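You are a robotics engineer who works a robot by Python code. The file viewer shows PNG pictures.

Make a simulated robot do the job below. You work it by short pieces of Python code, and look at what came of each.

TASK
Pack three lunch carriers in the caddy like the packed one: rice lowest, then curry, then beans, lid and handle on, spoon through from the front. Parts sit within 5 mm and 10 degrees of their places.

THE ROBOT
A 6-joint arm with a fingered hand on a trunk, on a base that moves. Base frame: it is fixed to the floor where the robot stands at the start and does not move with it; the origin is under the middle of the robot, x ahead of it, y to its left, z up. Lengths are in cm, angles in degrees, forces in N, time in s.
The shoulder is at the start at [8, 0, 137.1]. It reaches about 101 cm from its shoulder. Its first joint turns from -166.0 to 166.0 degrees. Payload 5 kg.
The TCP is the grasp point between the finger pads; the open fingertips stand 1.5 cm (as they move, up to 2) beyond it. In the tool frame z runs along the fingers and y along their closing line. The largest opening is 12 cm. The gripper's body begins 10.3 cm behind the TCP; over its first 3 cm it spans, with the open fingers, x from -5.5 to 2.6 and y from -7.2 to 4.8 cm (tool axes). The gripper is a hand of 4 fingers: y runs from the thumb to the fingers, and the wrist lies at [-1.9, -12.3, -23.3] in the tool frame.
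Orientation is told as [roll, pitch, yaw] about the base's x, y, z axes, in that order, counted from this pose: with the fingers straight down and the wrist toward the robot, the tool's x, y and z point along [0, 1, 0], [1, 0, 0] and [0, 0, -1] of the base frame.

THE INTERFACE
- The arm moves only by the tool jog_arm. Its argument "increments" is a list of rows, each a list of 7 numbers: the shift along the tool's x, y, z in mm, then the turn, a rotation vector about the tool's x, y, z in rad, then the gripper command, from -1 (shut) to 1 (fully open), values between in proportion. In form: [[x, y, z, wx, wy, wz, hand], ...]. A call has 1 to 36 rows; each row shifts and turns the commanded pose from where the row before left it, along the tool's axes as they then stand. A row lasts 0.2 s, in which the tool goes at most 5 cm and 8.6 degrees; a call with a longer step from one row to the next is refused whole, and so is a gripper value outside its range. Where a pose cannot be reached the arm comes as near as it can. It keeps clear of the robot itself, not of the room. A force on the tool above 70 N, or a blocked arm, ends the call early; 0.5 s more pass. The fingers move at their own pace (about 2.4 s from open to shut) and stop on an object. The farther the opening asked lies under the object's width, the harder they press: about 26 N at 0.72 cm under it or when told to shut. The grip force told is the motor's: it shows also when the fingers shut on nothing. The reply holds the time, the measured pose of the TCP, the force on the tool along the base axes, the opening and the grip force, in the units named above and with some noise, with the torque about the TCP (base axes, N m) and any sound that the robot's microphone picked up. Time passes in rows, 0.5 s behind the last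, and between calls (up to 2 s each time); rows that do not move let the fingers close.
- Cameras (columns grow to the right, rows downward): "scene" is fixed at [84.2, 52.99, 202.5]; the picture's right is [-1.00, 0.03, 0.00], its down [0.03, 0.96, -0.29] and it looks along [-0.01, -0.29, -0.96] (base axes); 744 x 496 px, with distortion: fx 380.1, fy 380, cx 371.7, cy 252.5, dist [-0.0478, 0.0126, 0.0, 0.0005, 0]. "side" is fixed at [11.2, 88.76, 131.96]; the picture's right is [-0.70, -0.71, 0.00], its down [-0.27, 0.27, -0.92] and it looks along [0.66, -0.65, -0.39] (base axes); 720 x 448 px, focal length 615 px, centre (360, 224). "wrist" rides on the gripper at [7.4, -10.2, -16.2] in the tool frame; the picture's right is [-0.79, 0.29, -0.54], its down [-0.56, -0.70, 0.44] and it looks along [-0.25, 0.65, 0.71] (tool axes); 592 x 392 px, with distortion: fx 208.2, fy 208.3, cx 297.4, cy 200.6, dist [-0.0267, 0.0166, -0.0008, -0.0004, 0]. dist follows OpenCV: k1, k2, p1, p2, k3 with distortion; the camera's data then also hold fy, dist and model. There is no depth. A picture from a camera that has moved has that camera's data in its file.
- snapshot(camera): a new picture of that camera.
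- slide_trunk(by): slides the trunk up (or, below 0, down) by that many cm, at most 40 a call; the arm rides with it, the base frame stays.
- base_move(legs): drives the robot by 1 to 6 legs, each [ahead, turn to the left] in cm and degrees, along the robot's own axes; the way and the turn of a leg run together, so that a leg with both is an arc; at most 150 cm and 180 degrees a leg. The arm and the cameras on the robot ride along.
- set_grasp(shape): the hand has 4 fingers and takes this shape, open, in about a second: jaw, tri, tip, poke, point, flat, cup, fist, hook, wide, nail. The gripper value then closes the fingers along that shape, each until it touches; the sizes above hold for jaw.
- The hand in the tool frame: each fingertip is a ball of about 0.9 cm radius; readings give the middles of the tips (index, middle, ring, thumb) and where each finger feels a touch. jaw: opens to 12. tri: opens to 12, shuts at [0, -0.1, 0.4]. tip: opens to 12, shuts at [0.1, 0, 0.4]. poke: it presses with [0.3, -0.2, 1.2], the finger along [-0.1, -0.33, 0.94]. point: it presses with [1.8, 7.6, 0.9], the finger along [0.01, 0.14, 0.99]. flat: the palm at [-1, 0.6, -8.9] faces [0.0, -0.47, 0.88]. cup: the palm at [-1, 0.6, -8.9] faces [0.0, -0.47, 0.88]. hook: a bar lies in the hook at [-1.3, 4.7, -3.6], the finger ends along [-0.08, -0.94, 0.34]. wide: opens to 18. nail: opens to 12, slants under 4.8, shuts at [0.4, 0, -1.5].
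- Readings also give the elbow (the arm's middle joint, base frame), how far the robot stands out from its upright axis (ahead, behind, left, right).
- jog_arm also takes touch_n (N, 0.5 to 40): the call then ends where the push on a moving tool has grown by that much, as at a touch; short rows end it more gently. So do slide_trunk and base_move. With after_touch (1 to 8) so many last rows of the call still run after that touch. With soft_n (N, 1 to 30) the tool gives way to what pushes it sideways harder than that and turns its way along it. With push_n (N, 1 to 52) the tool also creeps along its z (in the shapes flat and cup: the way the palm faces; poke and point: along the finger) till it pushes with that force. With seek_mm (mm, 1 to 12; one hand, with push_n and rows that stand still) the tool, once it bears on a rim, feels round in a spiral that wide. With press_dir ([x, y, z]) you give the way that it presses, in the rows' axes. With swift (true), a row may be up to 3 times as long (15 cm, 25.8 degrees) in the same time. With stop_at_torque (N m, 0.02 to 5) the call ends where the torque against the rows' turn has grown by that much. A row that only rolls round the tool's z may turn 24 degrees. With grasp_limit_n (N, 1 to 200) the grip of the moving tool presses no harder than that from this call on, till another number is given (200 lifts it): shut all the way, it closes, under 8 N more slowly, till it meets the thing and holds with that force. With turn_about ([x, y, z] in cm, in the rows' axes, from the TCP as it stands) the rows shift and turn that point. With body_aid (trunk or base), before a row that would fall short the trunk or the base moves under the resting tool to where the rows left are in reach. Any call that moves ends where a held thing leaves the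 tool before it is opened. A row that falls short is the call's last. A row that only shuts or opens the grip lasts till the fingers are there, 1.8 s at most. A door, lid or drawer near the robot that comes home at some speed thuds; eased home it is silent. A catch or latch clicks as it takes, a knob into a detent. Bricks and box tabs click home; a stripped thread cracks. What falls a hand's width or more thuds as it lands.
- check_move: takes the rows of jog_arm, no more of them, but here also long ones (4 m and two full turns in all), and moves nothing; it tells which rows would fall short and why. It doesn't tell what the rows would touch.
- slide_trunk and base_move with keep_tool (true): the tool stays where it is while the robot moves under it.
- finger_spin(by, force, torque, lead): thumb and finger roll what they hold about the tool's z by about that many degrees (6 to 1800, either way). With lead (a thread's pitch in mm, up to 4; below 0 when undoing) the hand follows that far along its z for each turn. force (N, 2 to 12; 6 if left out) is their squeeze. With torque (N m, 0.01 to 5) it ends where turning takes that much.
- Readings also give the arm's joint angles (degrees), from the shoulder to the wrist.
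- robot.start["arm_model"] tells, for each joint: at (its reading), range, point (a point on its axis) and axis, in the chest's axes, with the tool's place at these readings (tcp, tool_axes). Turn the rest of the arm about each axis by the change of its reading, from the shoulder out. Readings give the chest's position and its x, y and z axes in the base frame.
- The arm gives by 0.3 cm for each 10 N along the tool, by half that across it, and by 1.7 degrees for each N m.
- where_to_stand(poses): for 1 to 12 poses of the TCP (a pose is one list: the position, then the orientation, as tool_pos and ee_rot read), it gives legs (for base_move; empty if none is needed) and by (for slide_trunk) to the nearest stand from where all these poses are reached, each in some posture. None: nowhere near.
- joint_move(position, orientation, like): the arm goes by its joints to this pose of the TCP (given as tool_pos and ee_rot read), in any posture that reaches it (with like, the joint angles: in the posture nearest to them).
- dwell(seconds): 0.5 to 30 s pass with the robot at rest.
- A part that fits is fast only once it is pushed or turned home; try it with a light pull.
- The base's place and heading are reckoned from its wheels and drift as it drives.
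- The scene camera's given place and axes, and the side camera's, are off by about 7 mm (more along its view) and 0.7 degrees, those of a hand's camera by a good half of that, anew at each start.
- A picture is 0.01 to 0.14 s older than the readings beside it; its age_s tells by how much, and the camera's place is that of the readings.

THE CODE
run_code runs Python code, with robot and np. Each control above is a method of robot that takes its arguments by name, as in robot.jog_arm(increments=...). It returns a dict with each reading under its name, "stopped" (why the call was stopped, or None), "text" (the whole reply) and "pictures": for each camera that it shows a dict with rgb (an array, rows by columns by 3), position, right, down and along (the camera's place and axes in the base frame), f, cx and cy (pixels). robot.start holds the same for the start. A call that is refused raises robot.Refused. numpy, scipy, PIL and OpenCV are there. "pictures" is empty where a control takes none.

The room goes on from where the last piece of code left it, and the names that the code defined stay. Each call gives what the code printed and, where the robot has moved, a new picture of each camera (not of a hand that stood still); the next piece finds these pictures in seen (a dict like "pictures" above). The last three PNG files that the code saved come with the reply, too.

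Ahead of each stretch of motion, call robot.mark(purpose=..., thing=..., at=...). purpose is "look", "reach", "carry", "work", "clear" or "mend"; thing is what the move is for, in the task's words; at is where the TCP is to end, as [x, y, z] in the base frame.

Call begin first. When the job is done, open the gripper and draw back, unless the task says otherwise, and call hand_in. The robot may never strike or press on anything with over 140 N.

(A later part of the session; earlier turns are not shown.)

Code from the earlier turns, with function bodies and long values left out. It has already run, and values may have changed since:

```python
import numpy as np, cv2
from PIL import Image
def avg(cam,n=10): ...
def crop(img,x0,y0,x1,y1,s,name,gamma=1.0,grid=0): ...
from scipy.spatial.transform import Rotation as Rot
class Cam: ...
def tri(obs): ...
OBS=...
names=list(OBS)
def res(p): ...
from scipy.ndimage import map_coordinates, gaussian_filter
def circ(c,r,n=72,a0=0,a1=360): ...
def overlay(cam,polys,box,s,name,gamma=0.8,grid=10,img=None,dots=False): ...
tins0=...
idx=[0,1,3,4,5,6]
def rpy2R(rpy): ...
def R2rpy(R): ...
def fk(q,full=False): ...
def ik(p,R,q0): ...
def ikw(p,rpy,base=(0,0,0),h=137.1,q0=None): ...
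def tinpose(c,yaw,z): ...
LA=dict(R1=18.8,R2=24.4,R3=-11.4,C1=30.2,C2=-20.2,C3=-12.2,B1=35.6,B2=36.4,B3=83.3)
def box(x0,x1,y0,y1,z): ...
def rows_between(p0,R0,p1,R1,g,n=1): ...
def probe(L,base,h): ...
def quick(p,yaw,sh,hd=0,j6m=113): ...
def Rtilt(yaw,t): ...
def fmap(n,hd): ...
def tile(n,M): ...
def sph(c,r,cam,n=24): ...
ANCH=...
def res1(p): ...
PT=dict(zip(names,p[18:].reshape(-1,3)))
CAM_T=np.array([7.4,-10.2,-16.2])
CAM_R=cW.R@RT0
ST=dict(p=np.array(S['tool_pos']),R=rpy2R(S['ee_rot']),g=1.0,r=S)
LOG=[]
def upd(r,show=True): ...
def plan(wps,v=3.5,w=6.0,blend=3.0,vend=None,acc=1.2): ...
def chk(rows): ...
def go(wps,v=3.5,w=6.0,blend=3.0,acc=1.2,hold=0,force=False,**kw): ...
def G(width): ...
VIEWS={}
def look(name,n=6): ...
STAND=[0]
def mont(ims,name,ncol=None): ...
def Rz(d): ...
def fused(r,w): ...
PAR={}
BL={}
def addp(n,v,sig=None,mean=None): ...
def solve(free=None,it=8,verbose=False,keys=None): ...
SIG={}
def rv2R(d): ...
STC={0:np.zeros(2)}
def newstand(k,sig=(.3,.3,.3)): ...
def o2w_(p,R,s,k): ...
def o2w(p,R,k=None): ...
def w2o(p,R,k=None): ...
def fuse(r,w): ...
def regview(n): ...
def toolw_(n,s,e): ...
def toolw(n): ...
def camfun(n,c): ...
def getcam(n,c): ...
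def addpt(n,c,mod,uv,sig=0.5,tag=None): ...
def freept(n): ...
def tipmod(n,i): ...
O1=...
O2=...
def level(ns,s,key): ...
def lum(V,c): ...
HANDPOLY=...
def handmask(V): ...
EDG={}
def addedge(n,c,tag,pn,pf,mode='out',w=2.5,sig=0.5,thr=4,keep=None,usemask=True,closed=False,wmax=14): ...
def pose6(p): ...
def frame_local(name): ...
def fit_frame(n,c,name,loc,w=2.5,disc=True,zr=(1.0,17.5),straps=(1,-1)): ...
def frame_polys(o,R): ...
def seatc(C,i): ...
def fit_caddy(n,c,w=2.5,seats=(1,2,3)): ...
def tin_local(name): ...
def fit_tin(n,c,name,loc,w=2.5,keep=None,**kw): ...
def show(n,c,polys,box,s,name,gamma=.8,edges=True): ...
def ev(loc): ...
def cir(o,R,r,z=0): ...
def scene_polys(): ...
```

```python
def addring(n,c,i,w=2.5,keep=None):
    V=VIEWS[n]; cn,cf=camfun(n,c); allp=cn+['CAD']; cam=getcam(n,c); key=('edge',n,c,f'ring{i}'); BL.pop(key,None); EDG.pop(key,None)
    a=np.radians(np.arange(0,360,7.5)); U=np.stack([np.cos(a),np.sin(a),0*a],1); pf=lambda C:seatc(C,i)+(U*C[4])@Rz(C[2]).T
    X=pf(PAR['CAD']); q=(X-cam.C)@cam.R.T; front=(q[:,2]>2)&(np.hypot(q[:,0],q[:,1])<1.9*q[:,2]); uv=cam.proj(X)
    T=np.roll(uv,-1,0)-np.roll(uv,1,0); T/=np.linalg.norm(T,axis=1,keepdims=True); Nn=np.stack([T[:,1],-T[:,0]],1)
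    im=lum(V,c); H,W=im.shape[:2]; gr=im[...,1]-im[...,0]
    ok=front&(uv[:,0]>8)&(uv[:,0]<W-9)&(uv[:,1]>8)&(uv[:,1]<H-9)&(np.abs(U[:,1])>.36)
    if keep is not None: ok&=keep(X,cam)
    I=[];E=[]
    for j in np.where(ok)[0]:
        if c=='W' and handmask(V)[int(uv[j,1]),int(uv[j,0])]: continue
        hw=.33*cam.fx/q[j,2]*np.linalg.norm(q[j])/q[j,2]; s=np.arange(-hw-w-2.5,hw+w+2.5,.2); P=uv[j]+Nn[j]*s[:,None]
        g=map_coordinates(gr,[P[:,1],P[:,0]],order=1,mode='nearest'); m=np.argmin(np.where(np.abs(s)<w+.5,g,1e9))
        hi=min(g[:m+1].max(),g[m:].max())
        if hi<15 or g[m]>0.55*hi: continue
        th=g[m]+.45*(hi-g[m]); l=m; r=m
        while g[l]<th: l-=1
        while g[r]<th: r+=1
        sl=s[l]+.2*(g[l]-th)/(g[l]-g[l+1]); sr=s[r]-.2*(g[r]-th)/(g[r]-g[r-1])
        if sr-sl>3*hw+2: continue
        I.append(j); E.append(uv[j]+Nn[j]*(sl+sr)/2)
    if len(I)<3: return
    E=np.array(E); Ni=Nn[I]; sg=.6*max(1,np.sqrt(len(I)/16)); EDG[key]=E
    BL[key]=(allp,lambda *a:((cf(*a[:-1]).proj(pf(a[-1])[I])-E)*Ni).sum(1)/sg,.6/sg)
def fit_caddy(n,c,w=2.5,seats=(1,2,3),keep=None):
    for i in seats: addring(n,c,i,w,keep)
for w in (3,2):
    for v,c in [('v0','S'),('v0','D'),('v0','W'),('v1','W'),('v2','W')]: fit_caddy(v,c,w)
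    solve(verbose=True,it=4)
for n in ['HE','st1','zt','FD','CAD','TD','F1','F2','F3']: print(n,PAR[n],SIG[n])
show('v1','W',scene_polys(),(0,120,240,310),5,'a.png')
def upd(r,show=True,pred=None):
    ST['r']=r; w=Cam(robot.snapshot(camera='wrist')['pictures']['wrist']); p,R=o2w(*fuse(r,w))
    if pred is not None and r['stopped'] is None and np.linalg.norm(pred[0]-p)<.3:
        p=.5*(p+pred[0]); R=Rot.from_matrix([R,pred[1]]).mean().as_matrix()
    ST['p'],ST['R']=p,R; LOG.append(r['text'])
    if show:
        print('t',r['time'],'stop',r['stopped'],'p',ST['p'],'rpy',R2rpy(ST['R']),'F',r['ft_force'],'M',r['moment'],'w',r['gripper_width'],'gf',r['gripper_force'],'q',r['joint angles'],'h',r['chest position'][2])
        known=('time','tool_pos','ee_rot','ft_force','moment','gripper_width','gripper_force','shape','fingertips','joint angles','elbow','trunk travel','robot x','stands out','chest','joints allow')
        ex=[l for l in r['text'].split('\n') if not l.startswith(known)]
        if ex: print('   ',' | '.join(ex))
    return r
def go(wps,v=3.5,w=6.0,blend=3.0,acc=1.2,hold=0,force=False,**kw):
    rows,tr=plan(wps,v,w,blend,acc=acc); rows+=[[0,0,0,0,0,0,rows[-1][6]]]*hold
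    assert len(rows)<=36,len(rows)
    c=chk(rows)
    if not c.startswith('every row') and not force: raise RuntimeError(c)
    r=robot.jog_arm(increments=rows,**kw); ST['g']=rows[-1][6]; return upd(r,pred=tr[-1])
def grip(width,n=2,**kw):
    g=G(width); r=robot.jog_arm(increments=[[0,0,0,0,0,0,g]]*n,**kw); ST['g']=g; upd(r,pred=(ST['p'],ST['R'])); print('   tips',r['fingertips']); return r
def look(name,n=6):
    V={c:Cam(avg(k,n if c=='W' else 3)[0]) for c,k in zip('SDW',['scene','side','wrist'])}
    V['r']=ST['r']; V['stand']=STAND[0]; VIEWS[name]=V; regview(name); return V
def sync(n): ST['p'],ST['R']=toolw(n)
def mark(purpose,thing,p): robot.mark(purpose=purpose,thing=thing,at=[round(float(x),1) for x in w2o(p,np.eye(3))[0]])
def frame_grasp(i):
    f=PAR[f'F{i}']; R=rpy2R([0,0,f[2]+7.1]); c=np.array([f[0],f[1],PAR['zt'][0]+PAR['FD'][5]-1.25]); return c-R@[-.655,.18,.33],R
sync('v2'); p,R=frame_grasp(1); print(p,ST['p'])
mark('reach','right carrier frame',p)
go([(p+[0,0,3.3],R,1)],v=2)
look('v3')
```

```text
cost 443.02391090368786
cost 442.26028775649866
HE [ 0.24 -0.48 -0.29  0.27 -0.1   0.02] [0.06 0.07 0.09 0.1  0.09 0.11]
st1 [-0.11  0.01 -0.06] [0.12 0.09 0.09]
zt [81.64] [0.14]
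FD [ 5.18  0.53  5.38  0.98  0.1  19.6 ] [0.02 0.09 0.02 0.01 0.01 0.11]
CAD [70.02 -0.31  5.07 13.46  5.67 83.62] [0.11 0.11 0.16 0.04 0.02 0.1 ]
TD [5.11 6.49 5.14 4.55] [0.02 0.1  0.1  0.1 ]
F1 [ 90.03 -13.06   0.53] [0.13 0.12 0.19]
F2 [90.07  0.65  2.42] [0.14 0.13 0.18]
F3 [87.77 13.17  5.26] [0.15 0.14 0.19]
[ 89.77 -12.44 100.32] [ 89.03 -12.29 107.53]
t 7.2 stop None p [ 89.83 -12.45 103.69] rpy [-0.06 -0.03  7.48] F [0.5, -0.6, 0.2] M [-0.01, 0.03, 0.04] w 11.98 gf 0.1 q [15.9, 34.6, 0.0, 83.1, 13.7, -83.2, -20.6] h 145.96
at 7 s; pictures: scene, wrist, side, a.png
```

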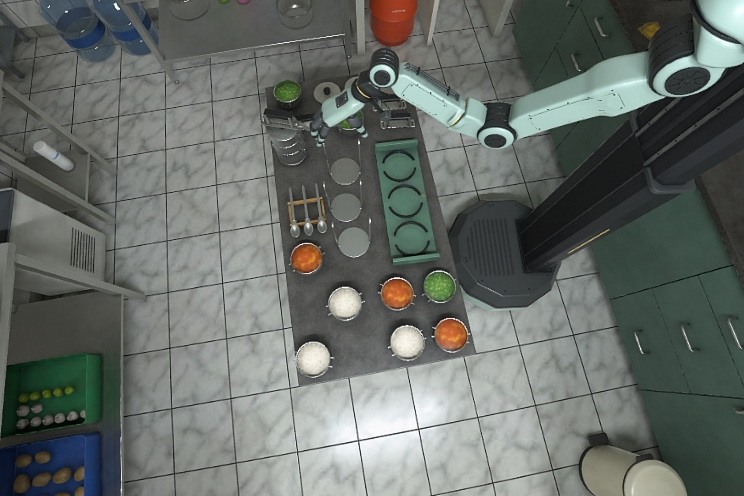

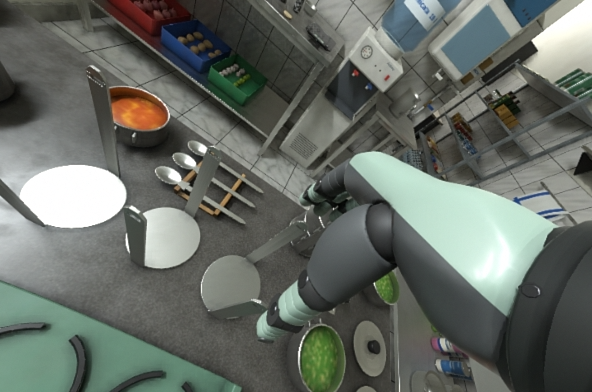

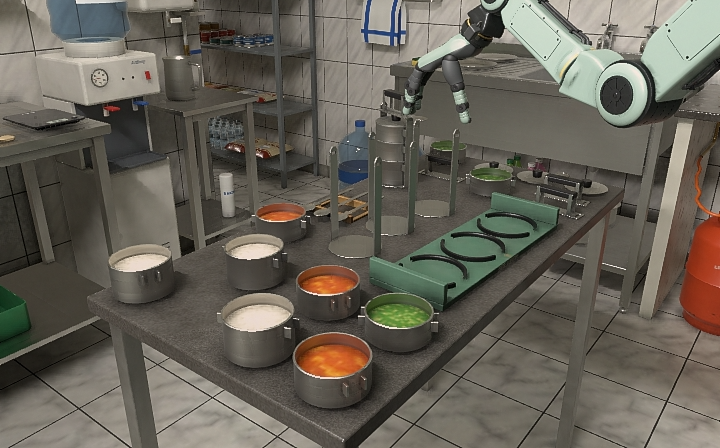

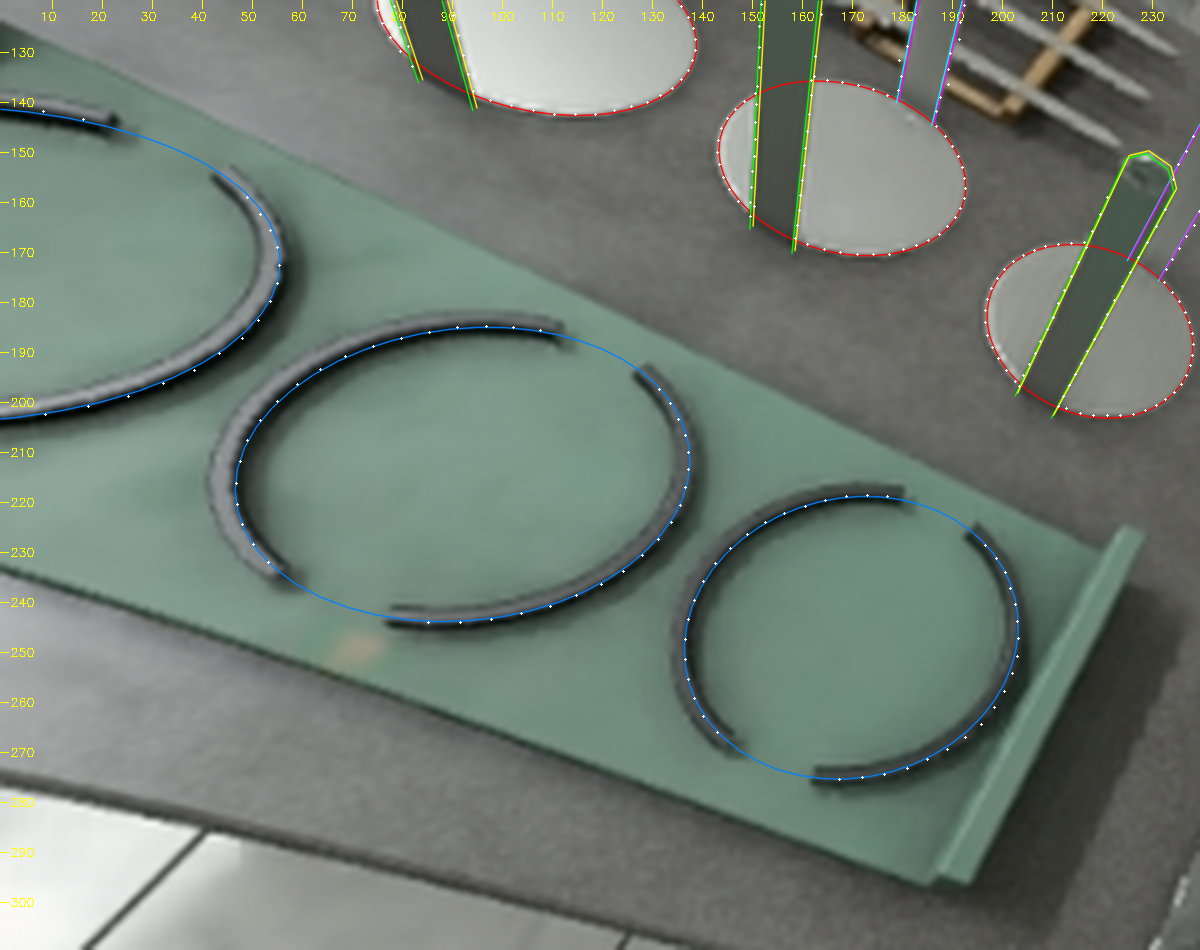

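```python
for w in (2.5,1.5):
    for i in (1,2,3): fit_frame('v3','W',f'F{i}',frame_local(f'F{i}'),w)
    for n in ('C1','B2'): fit_tin('v3','W',n,tin_local(n),w)
    solve(verbose=True,it=3)
for n in ['HE','st1','n_v3','zt','FD','F1','F2','F3']: print(n,PAR[n],SIG[n])
def tipp(n,c):
    p,R=toolw(n); cam=getcam(n,c); return [sph(p+R@t,.9,cam) for t in VIEWS[n]['r']['fingertips']]
fp=frame_polys(*ev(frame_local('F1')))
show('v3','D',tipp('v3','D')+fp,(395,80,485,150),12,'a.png',edges=False)
show('v3','S',tipp('v3','S')+fp,(300,110,380,165),14,'b.png',edges=False)
_=show('v3','W',tipp('v3','W')+fp,(190,170,350,350),6,'c.png',edges=False)
```

```text
cost 492.552080430403
cost 486.2016053986931
HE [ 0.23 -0.46 -0.28  0.29 -0.08  0.04] [0.06 0.06 0.09 0.09 0.08 0.1 ]
st1 [-0.13  0.01 -0.05] [0.12 0.09 0.08]
n_v3 [-0.04  0.04 -0.01  0.   -0.04  0.01] [0.06 0.05 0.05 0.06 0.07 0.06]
zt [81.65] [0.13]
FD [ 5.18  0.53  5.38  0.98  0.11 19.59] [0.02 0.09 0.02 0.01 0.01 0.11]
F1 [ 90.02 -13.08   0.68] [0.13 0.12 0.18]
F2 [90.1   0.65  2.41] [0.14 0.13 0.17]
F3 [87.8  13.17  5.27] [0.15 0.14 0.19]
at 7 s; pictures: a.png, b.png, c.png
```

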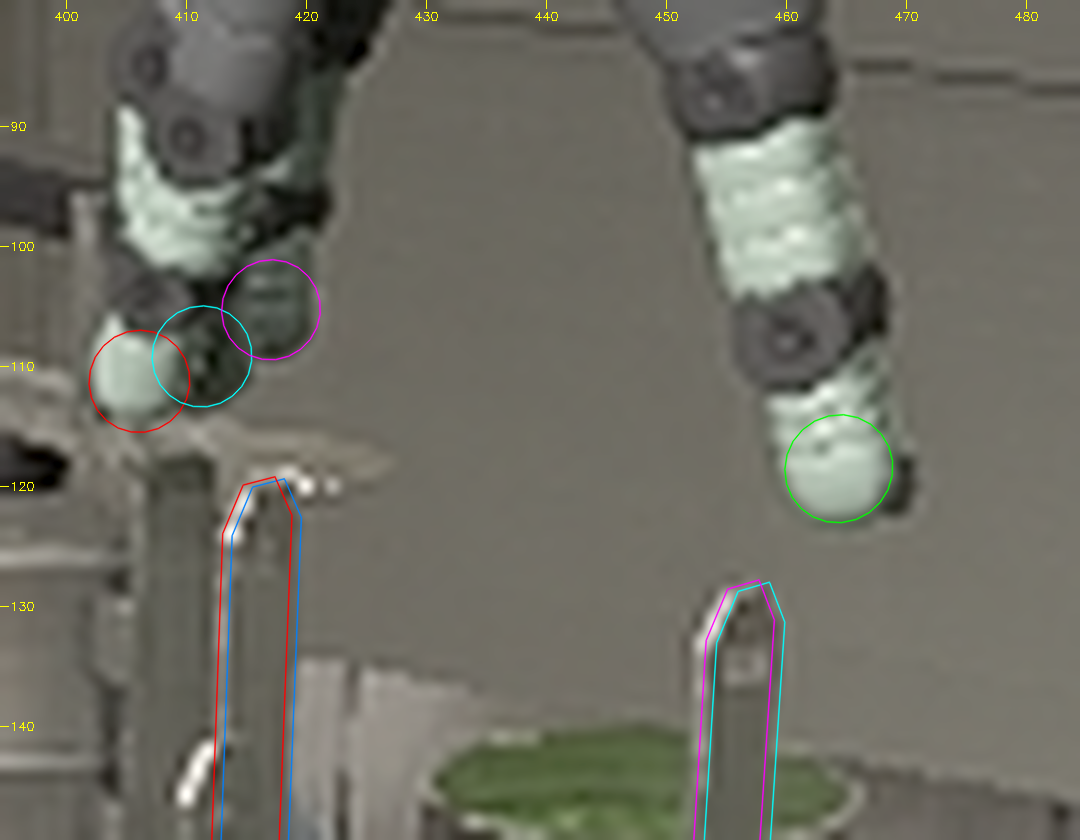

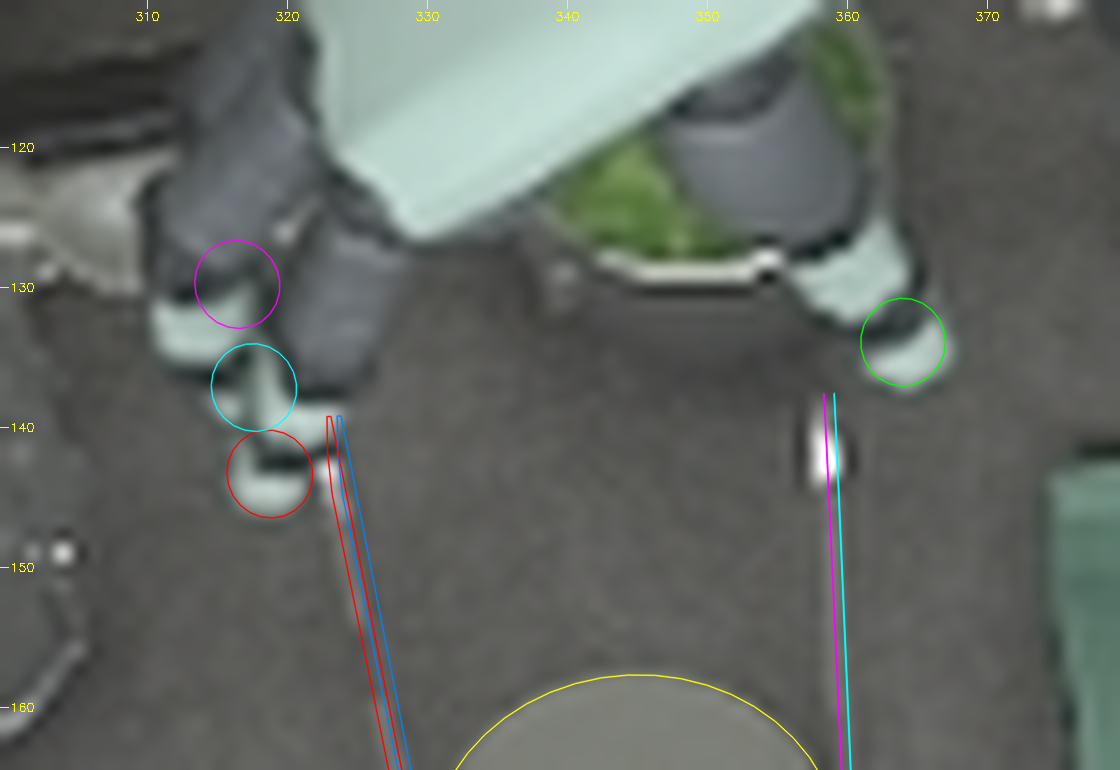

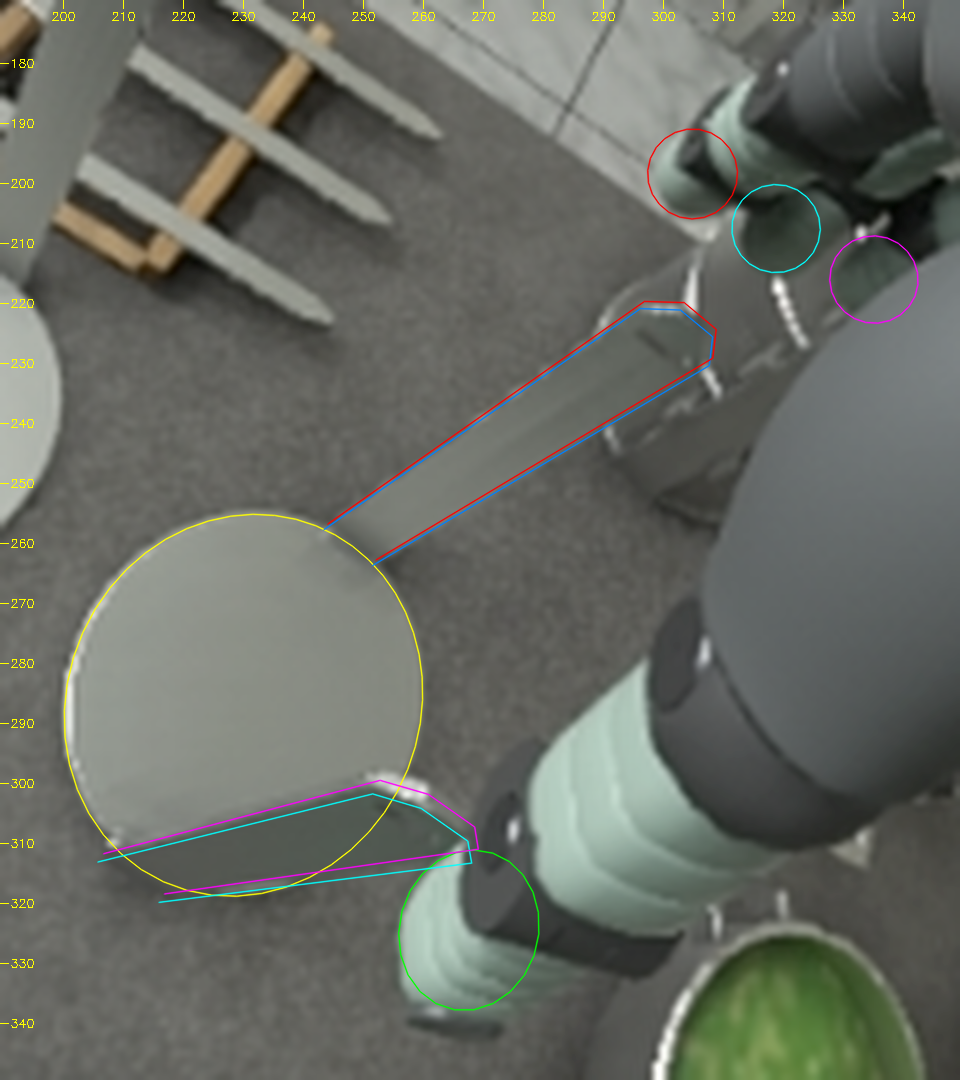

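```python
sync('v3'); p,R=frame_grasp(1); p=p+[-.05,0,0]
r=go([(p,R,1)],v=1.0,touch_n=3)
if r['stopped'] is None:
    grip(10.45,2,grasp_limit_n=14)
look('v4')
show('v4','D',tipp('v4','D')+fp,(395,90,485,160),12,'a.png',edges=False)
_=show('v4','W',tipp('v4','W')+fp,(190,170,350,350),6,'c.png',edges=False)
```

```text
t 9.0 stop None p [ 89.71 -12.49 100.34] rpy [-0.07 -0.07  7.79] F [0.0, 0.3, 0.7] M [-0.01, 0.0, -0.03] w 11.98 gf 0.1 q [16.1, 32.9, 0.0, 80.2, 14.3, -78.7, -22.4] h 145.96
t 10.5 stop None p [ 89.71 -12.51 100.36] rpy [-0.12 -0.14  7.78] F [-0.4, -0.1, 0.4] M [0.02, -0.06, -0.05] w 11.06 gf 13.8 q [16.1, 32.9, 0.0, 80.2, 14.3, -78.7, -22.3] h 145.95
    mean force: [-0.31, -0.04, 0.22] | touch: [-, [-1.31, 6.1, 0.42], -, [-0.03, -4.76, -0.41]]
   tips [[0.87, 5.44, 0.68], [-1.4, 6.78, 0.51], [-3.55, 5.96, 0.07], [0.14, -5.54, 0.47]]
at 11 s; pictures: scene, wrist, side, a.png, c.png
```

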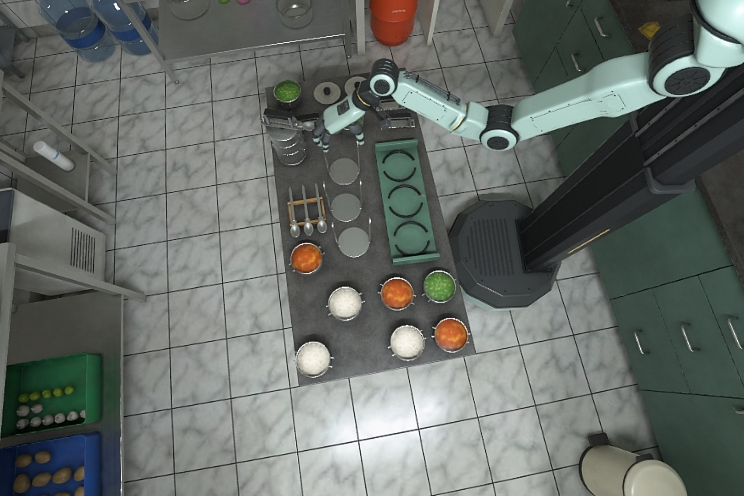

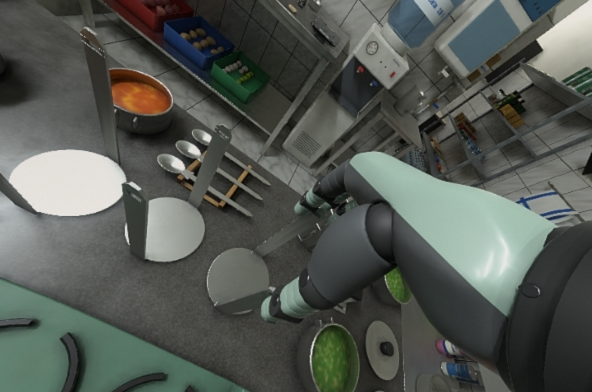

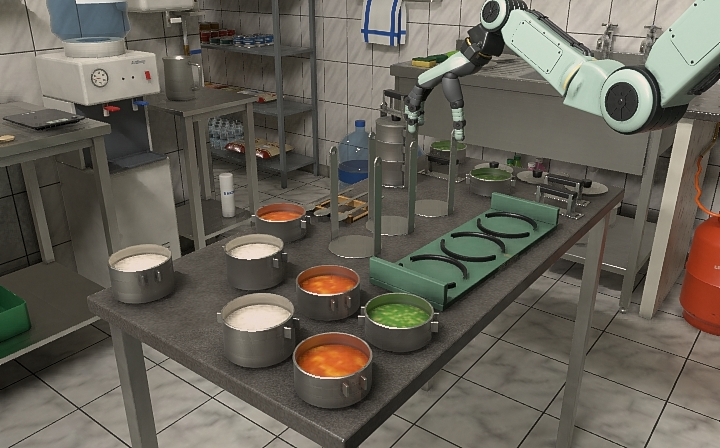

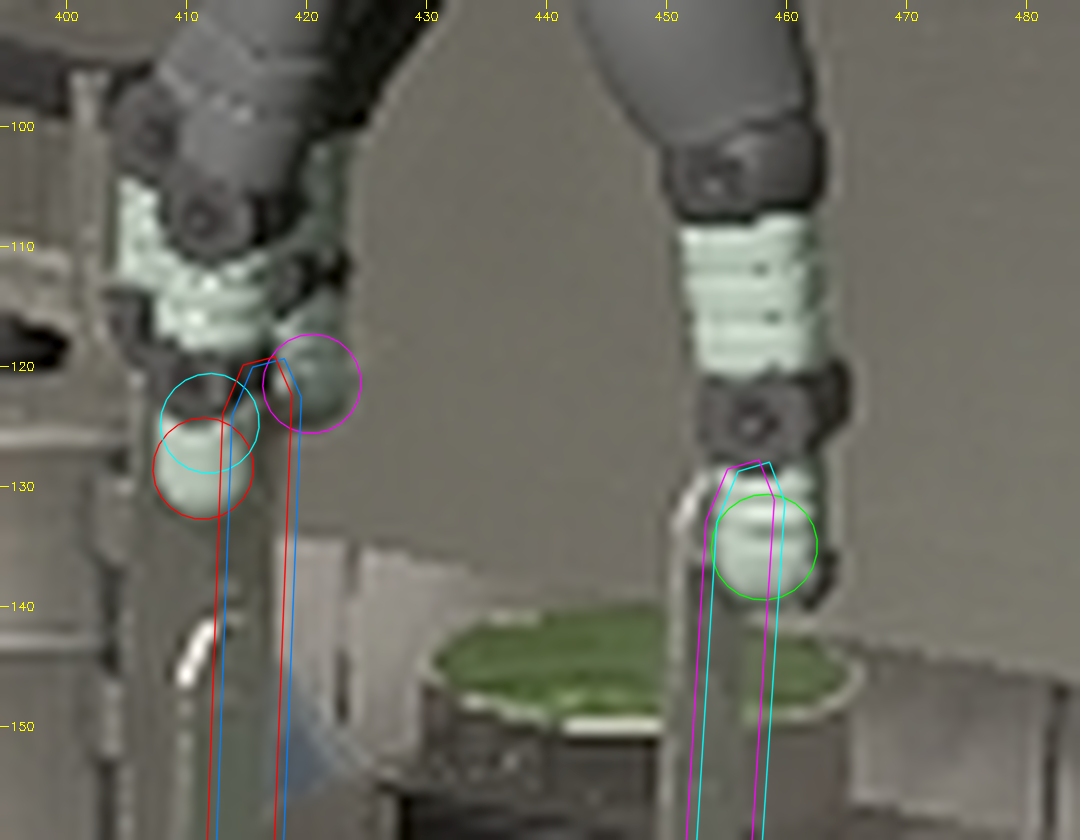

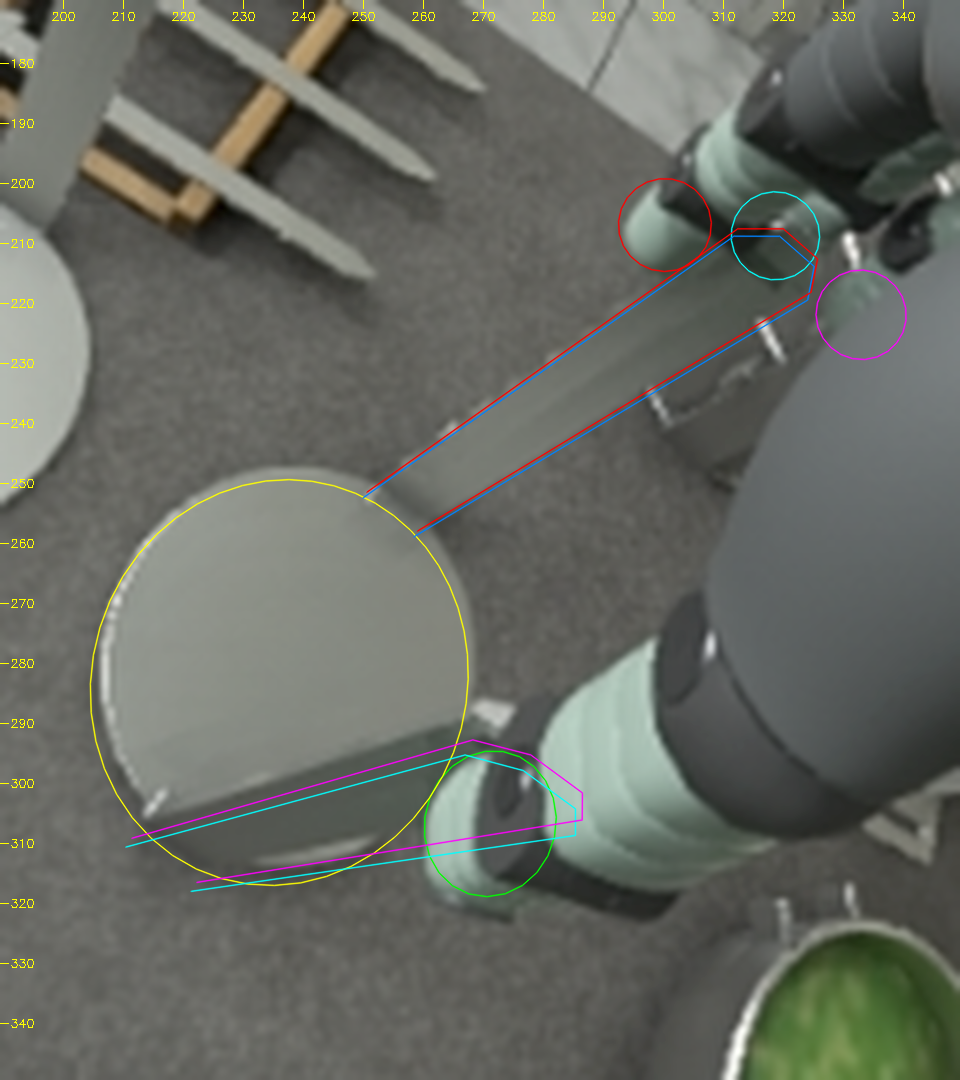

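```python
def seat(i): return seatc(PAR['CAD'],i)+[0,.08,0]
Rs=rpy2R([0,0,5.07+7.1]); off=np.array([-.6,.7,0])
tgt=np.r_[(seat(1)-Rs@off)[:2],ST['p'][2]+4.2]
mark('carry','right carrier frame',np.r_[tgt[:2],ST['p'][2]+1.3])
go([(ST['p']+[0,0,4.2],None,None),(tgt,Rs,None)],v=2.5,blend=1.5,acc=.7,hold=3)
look('v5'); print(ST['r']['fingertips'])
```

```text
t 14.0 stop None p [ 70.44 -13.18 104.54] rpy [-0.02  0.01 12.19] F [-0.2, 0.9, -1.8] M [0.05, -0.01, 0.02] w 11.09 gf 14.2 q [25.6, 14.0, 0.0, 119.2, 22.1, -101.6, -27.1] h 145.96
    mean force: [0.23, -0.07, -1.42] | touch: [-, [-1.35, 6.08, 0.4], -, [-0.09, -4.77, -0.37]]
[[0.87, 5.44, 0.68], [-1.47, 6.68, 0.43], [-3.55, 5.96, 0.07], [0.04, -5.77, 0.55]]
at 14 s; pictures: scene, wrist, side
```

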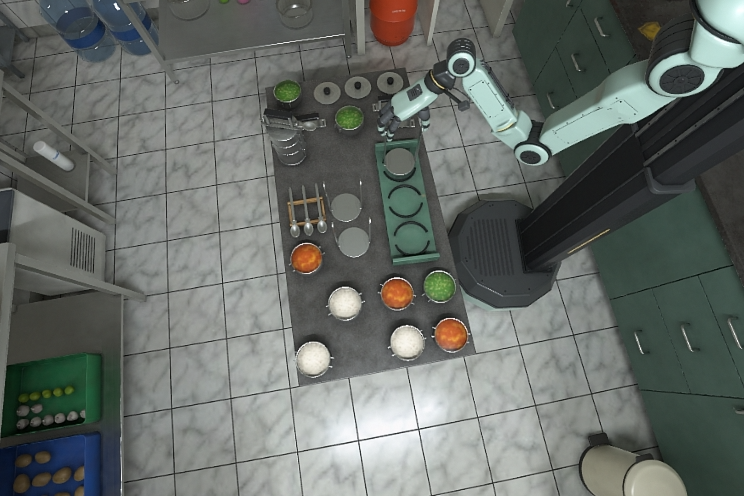

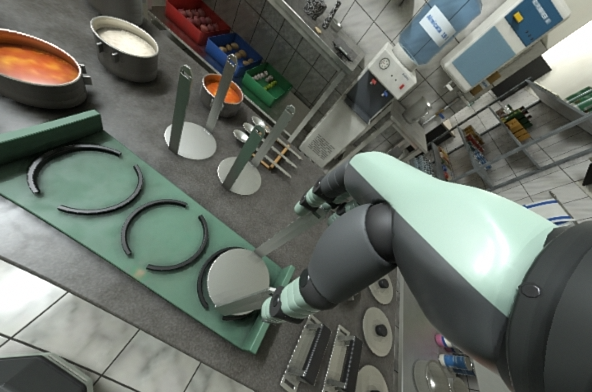

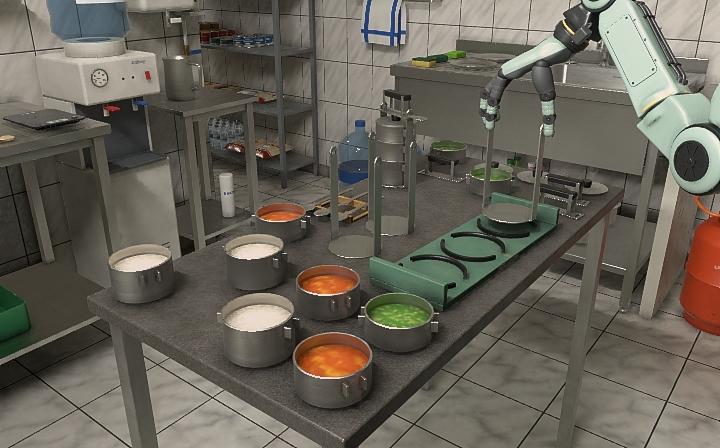

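```python
def free6(name): return [name],lambda p:pose6(p)
def held_frame(v,name,guess,others=()):
    addp(name,guess,[.6,.6,.3,3,3,3])
    for w in (4,2.5,1.5):
        for c in 'SDW': fit_frame(v,c,name,free6(name),w if c=='W' else w*.7,zr=(2,16))
        for i in others: fit_frame(v,'W',f'F{i}',frame_local(f'F{i}'),2)
        fit_caddy(v,'W',2)
        solve([name,'n_'+v],it=4)
    solve(it=2); print(name,PAR[name],SIG[name],'n',PAR['n_'+v])
p,R=toolw('v5'); c=p+R@[-.7,.5,0]
held_frame('v5','hF1',[c[0],c[1],81.65+4.2,0,0,5.07],(2,3))
for n in ['HE','st1','zt','CAD']: print(n,PAR[n],SIG[n])
print('seat',seat(1))
fp=frame_polys(*pose6(PAR['hF1']))+[cir(seatc(PAR['CAD'],i),np.eye(3),PAR['CAD'][4]) for i in (1,2,3)]
show('v5','D',fp,(450,100,570,250),8,'a.png'); show('v5','S',fp,(365,110,445,190),12,'b.png'); _=show('v5','W',fp,(100,180,340,360),5,'c.png')
```

```text
hF1 [ 71.19 -13.8   85.73  -0.87  -0.66   4.82] [0.1  0.1  0.12 0.24 0.22 0.25] n [ 0.05 -0.03  0.03 -0.    0.   -0.02]
HE [ 0.23 -0.47 -0.29  0.28 -0.07  0.06] [0.06 0.06 0.08 0.09 0.07 0.1 ]
st1 [-0.1   0.01 -0.05] [0.11 0.08 0.08]
zt [81.64] [0.12]
CAD [70.06 -0.3   5.03 13.47  5.67 83.6 ] [0.11 0.11 0.15 0.04 0.02 0.09]
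seat [ 71.24 -13.63  83.6 ]
at 14 s; pictures: a.png, b.png, c.png
```

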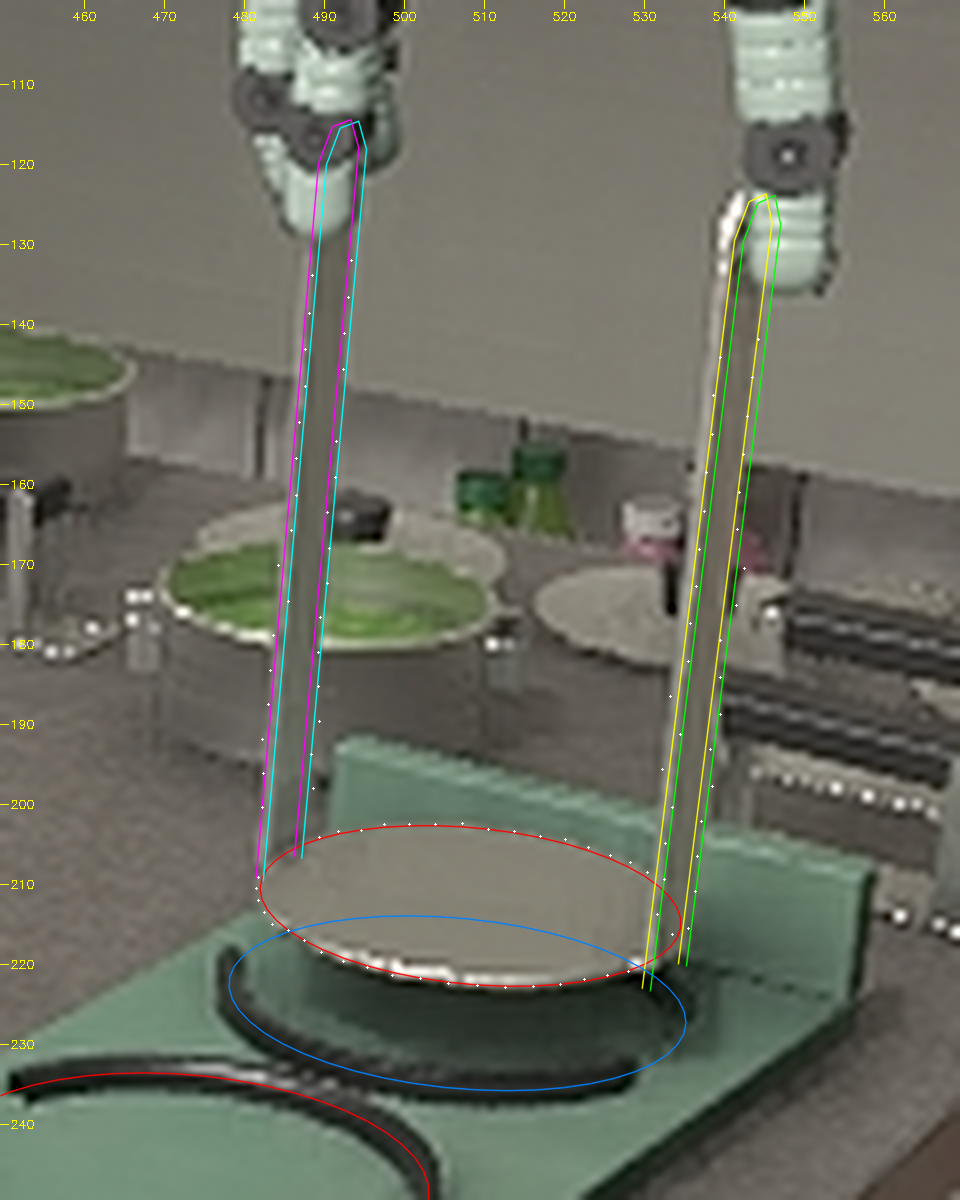

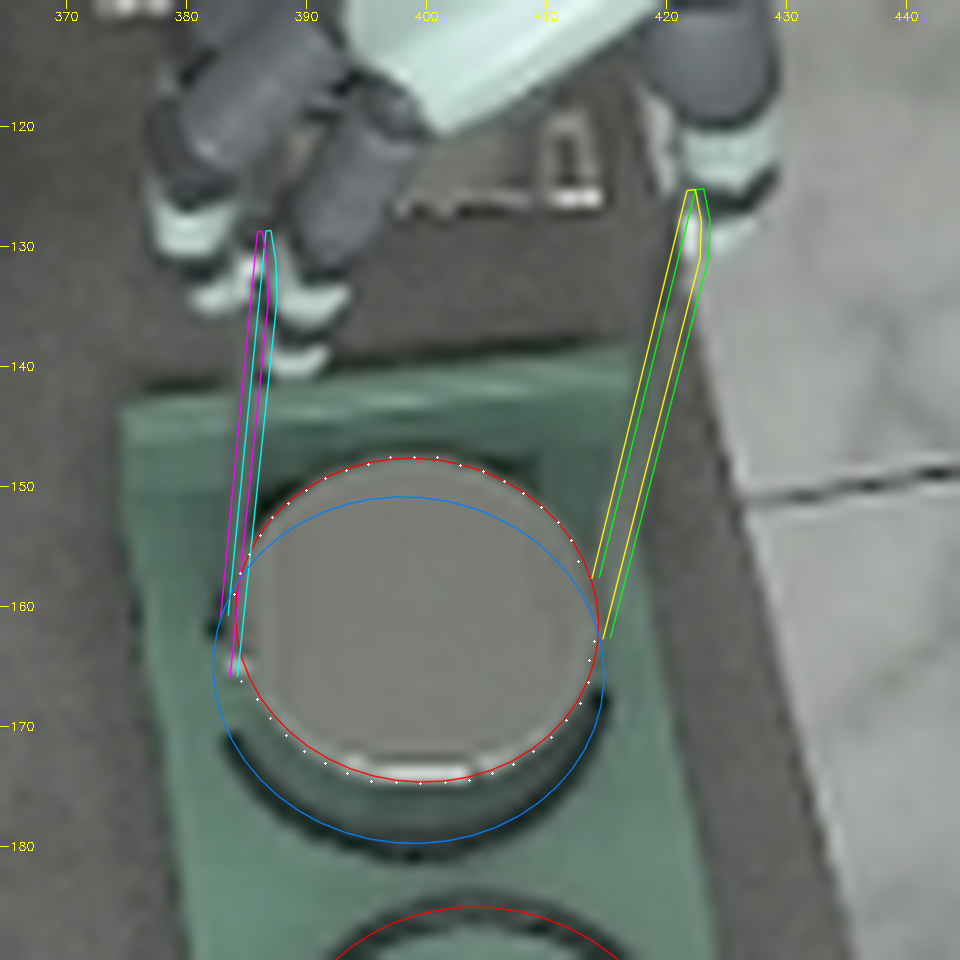

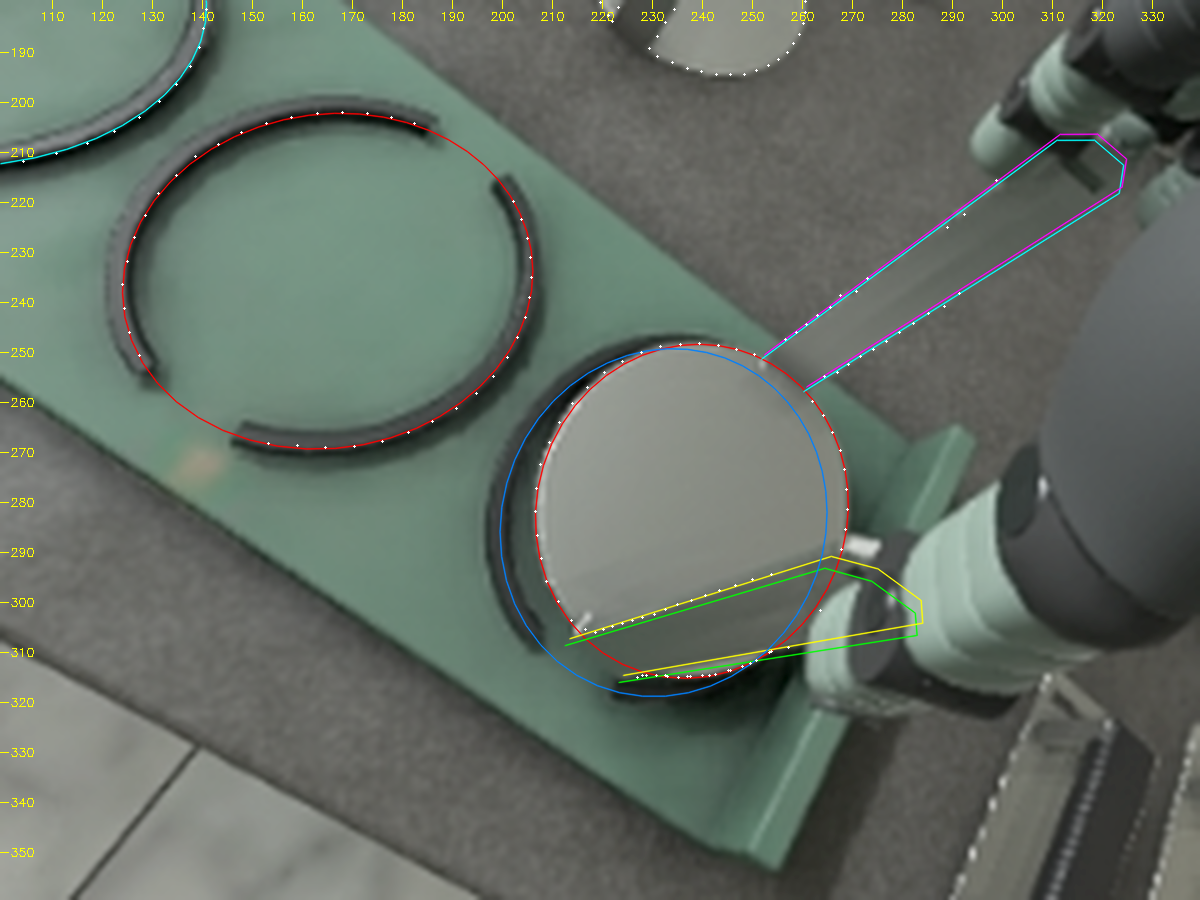

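```python
def seat(i): return seatc(PAR['CAD'],i)+[0,.13,0]
sync('v5'); h=PAR['hF1']; d=np.r_[seat(1)[:2]-h[:2],0]
p0=ST['p'].copy()
r=go([(p0+d+[0,0,-1.0],Rz(.2)@ST['R'],None),(p0+d+[0,0,82.75-h[2]],None,None)],v=.35,blend=.3,touch_n=2.0)
print('bottom z',h[2]+ST['p'][2]-p0[2])
look('v6')
addp('F1s',[*seat(1)[:2],h[2]+ST['p'][2]-p0[2],0,0,5],[.5,.5,.3,2,2,3])
for w in (2.5,1.5):
    for c in 'SDW': fit_frame('v6',c,'F1s',free6('F1s'),w,zr=(2,16))
    fit_caddy('v6','W',2,(2,3)); solve(['F1s','n_v6'],it=4)
print(PAR['F1s'])
mont([crop(VIEWS['v6']['D'].img,465,185,565,245,9,None),crop(VIEWS['v6']['W'].img,180,230,300,340,6,None)],'a.png',1)
```

```text
t 16.5 stop stopped in row 9: the force on the tool changed by as much as was asked; the commanded pose now lies on the row's line, as far along as the tool got p [ 70.48 -13.02 101.9 ] rpy [-0.01  0.02 12.77] F [0.3, 0.1, -1.7] M [0.01, 0.01, -0.03] w 11.01 gf 14.0 q [25.5, 11.8, 0.0, 117.0, 22.0, -97.6, -29.1] h 145.95
    touch: [-, [-1.52, 6.02, 0.35], -, [-0.09, -4.89, -0.41]] | stopped in row 9: the force on the tool changed by as much as was asked; the commanded pose now lies on the row's line, as far along as the tool got
bottom z 83.07207966845884
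[ 71.03 -13.57  83.23   0.67   0.91   5.76]
at 16 s; pictures: scene, wrist, side, a.png
```

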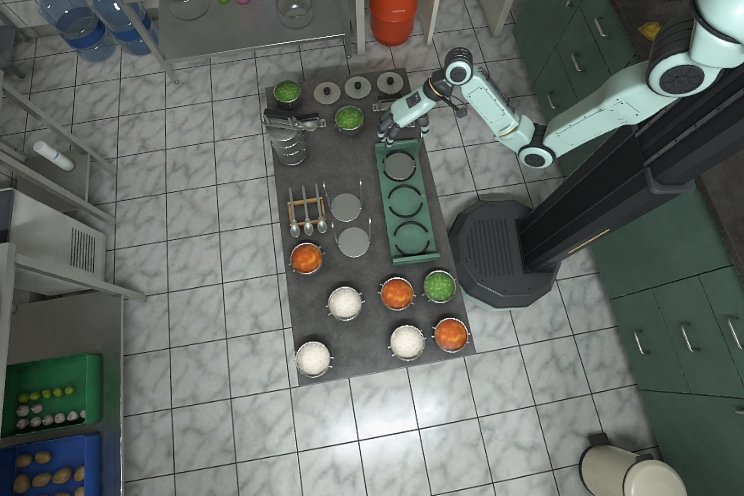

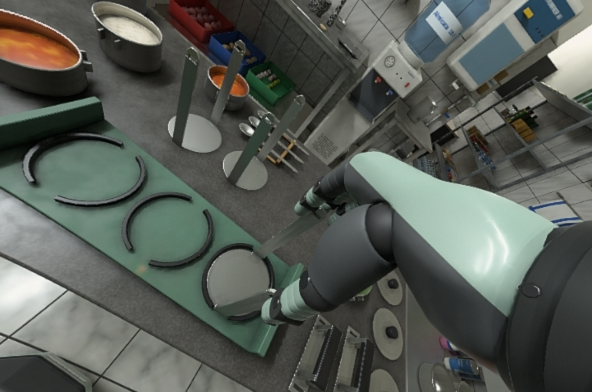

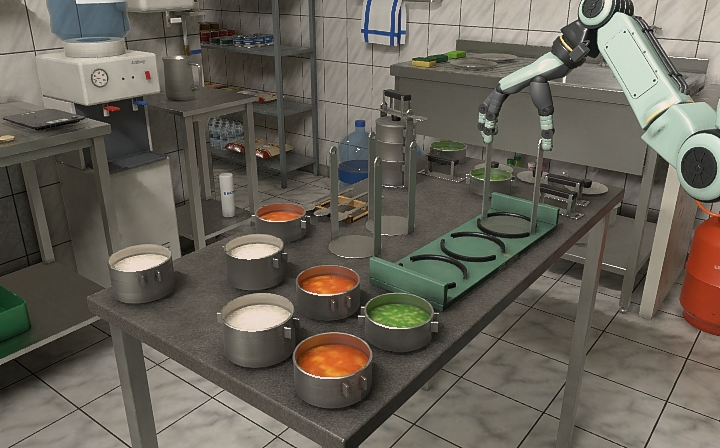

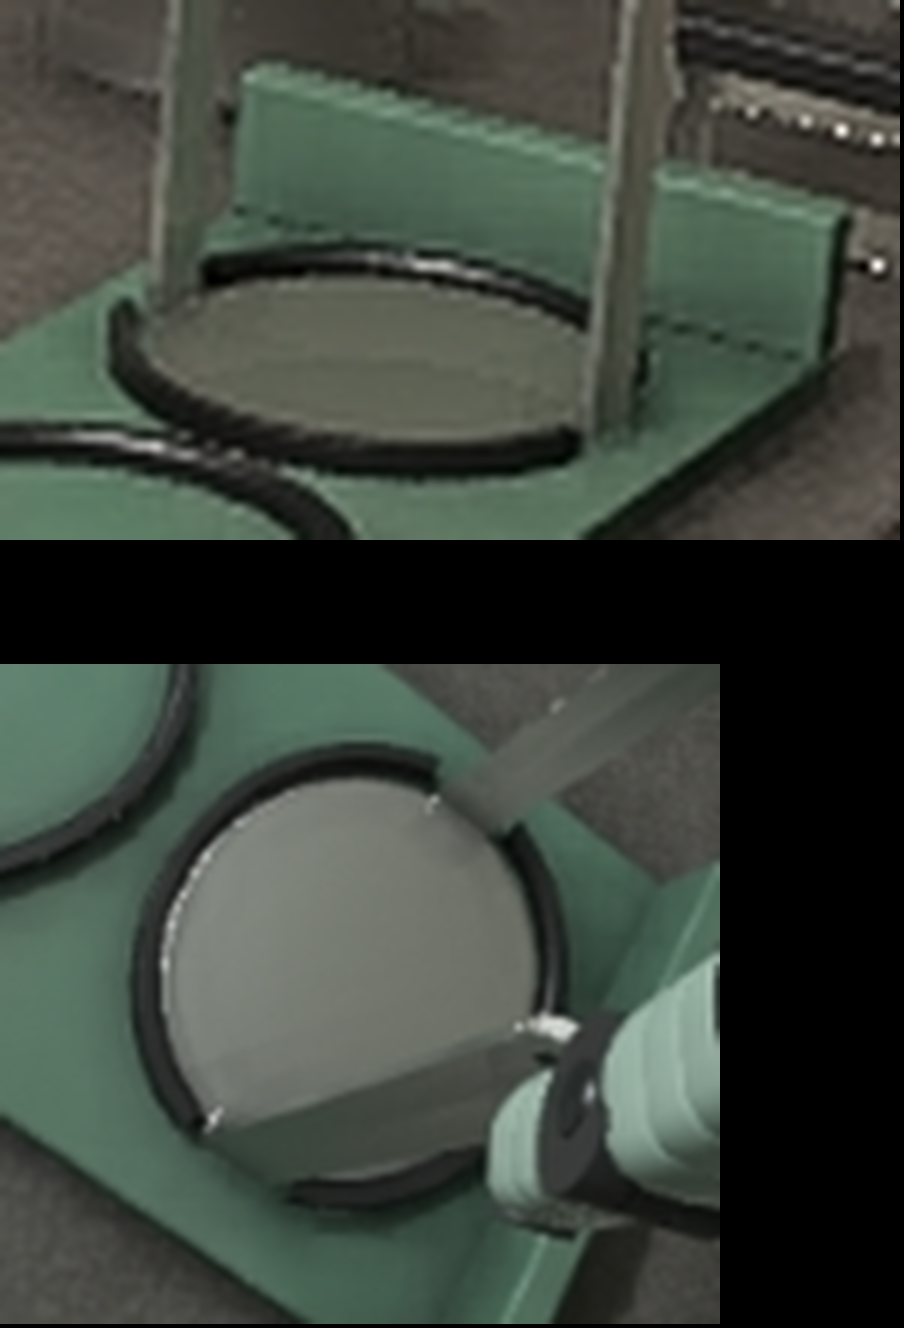

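```python
sync('v6'); p0=ST['p'].copy(); R0=ST['R'].copy()
mark('clear','right carrier frame',p0+[0.3,0,4.5])
rows=[[0,0,0,0,0,0,G(11.5)],[0,1.5,0,0,0,0,1],[0,1.5,0,0,0,0,1]]
r=robot.jog_arm(increments=rows); ST['g']=1; upd(r); print(r['fingertips'])
def frame_grasp(i):
    f=PAR[f'F{i}']; R=rpy2R([0,0,f[2]+7.1]); c=np.array([f[0],f[1],PAR['zt'][0]+PAR['FD'][5]-1.25]); return c-R@[-.655,.3,.33],R
p,R=frame_grasp(2)
mark('reach','middle carrier frame',p)
go([(ST['p']+[0,0,5.0],None,1),(p+[0,0,6.0],R,1),(p+[0,0,3.3],R,1)],v=3,blend=1.5)
look('v7')
for w in (2.5,1.5):
    for i in (2,3): fit_frame('v7','W',f'F{i}',frame_local(f'F{i}'),w)
    fit_tin('v7','W','C1',tin_local('C1'),w); fit_tin('v7','W','R1',tin_local('R1'),w)
    solve(it=2)
for n in ['HE','n_v7','F2']: print(n,PAR[n])
sync('v7'); print(ST['p'],frame_grasp(2)[0])
fp=frame_polys(*ev(frame_local('F2')))
_=show('v7','D',tipp('v7','D')+fp,(350,90,450,165),12,'a.png',edges=False)
```

```text
t 17.6 stop None p [ 70.76 -13.01 101.9 ] rpy [ 0.    0.07 12.67] F [-1.4, -0.4, 1.2] M [-0.01, 0.01, -0.01] w 11.7 gf 0.1 q [25.2, 12.2, 0.0, 116.5, 21.8, -97.4, -28.9] h 145.96
    touch: [-, -, -, [-0.03, -4.97, -0.87]]
[[0.84, 5.76, 0.7], [-1.41, 6.81, 0.45], [-3.62, 6.5, 0.06], [-0.04, -6.54, 0.28]]
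t 20.6 stop None p [ 89.77   1.37 103.65] rpy [ 0.07 -0.01  9.44] F [-0.6, 0.0, 0.2] M [0.0, 0.02, 0.0] w 11.88 gf 0.1 q [2.7, 31.9, 0.0, 87.8, 7.4, -83.4, -10.5] h 145.96
HE [ 0.23 -0.47 -0.28  0.27 -0.08  0.06]
n_v7 [ 0.01 -0.01 -0.04 -0.05  0.03  0.01]
F2 [90.13  0.65  2.43]
[ 89.86   1.46 103.64] [ 89.72   1.25 100.31]
at 21 s; pictures: scene, wrist, side, a.png
```

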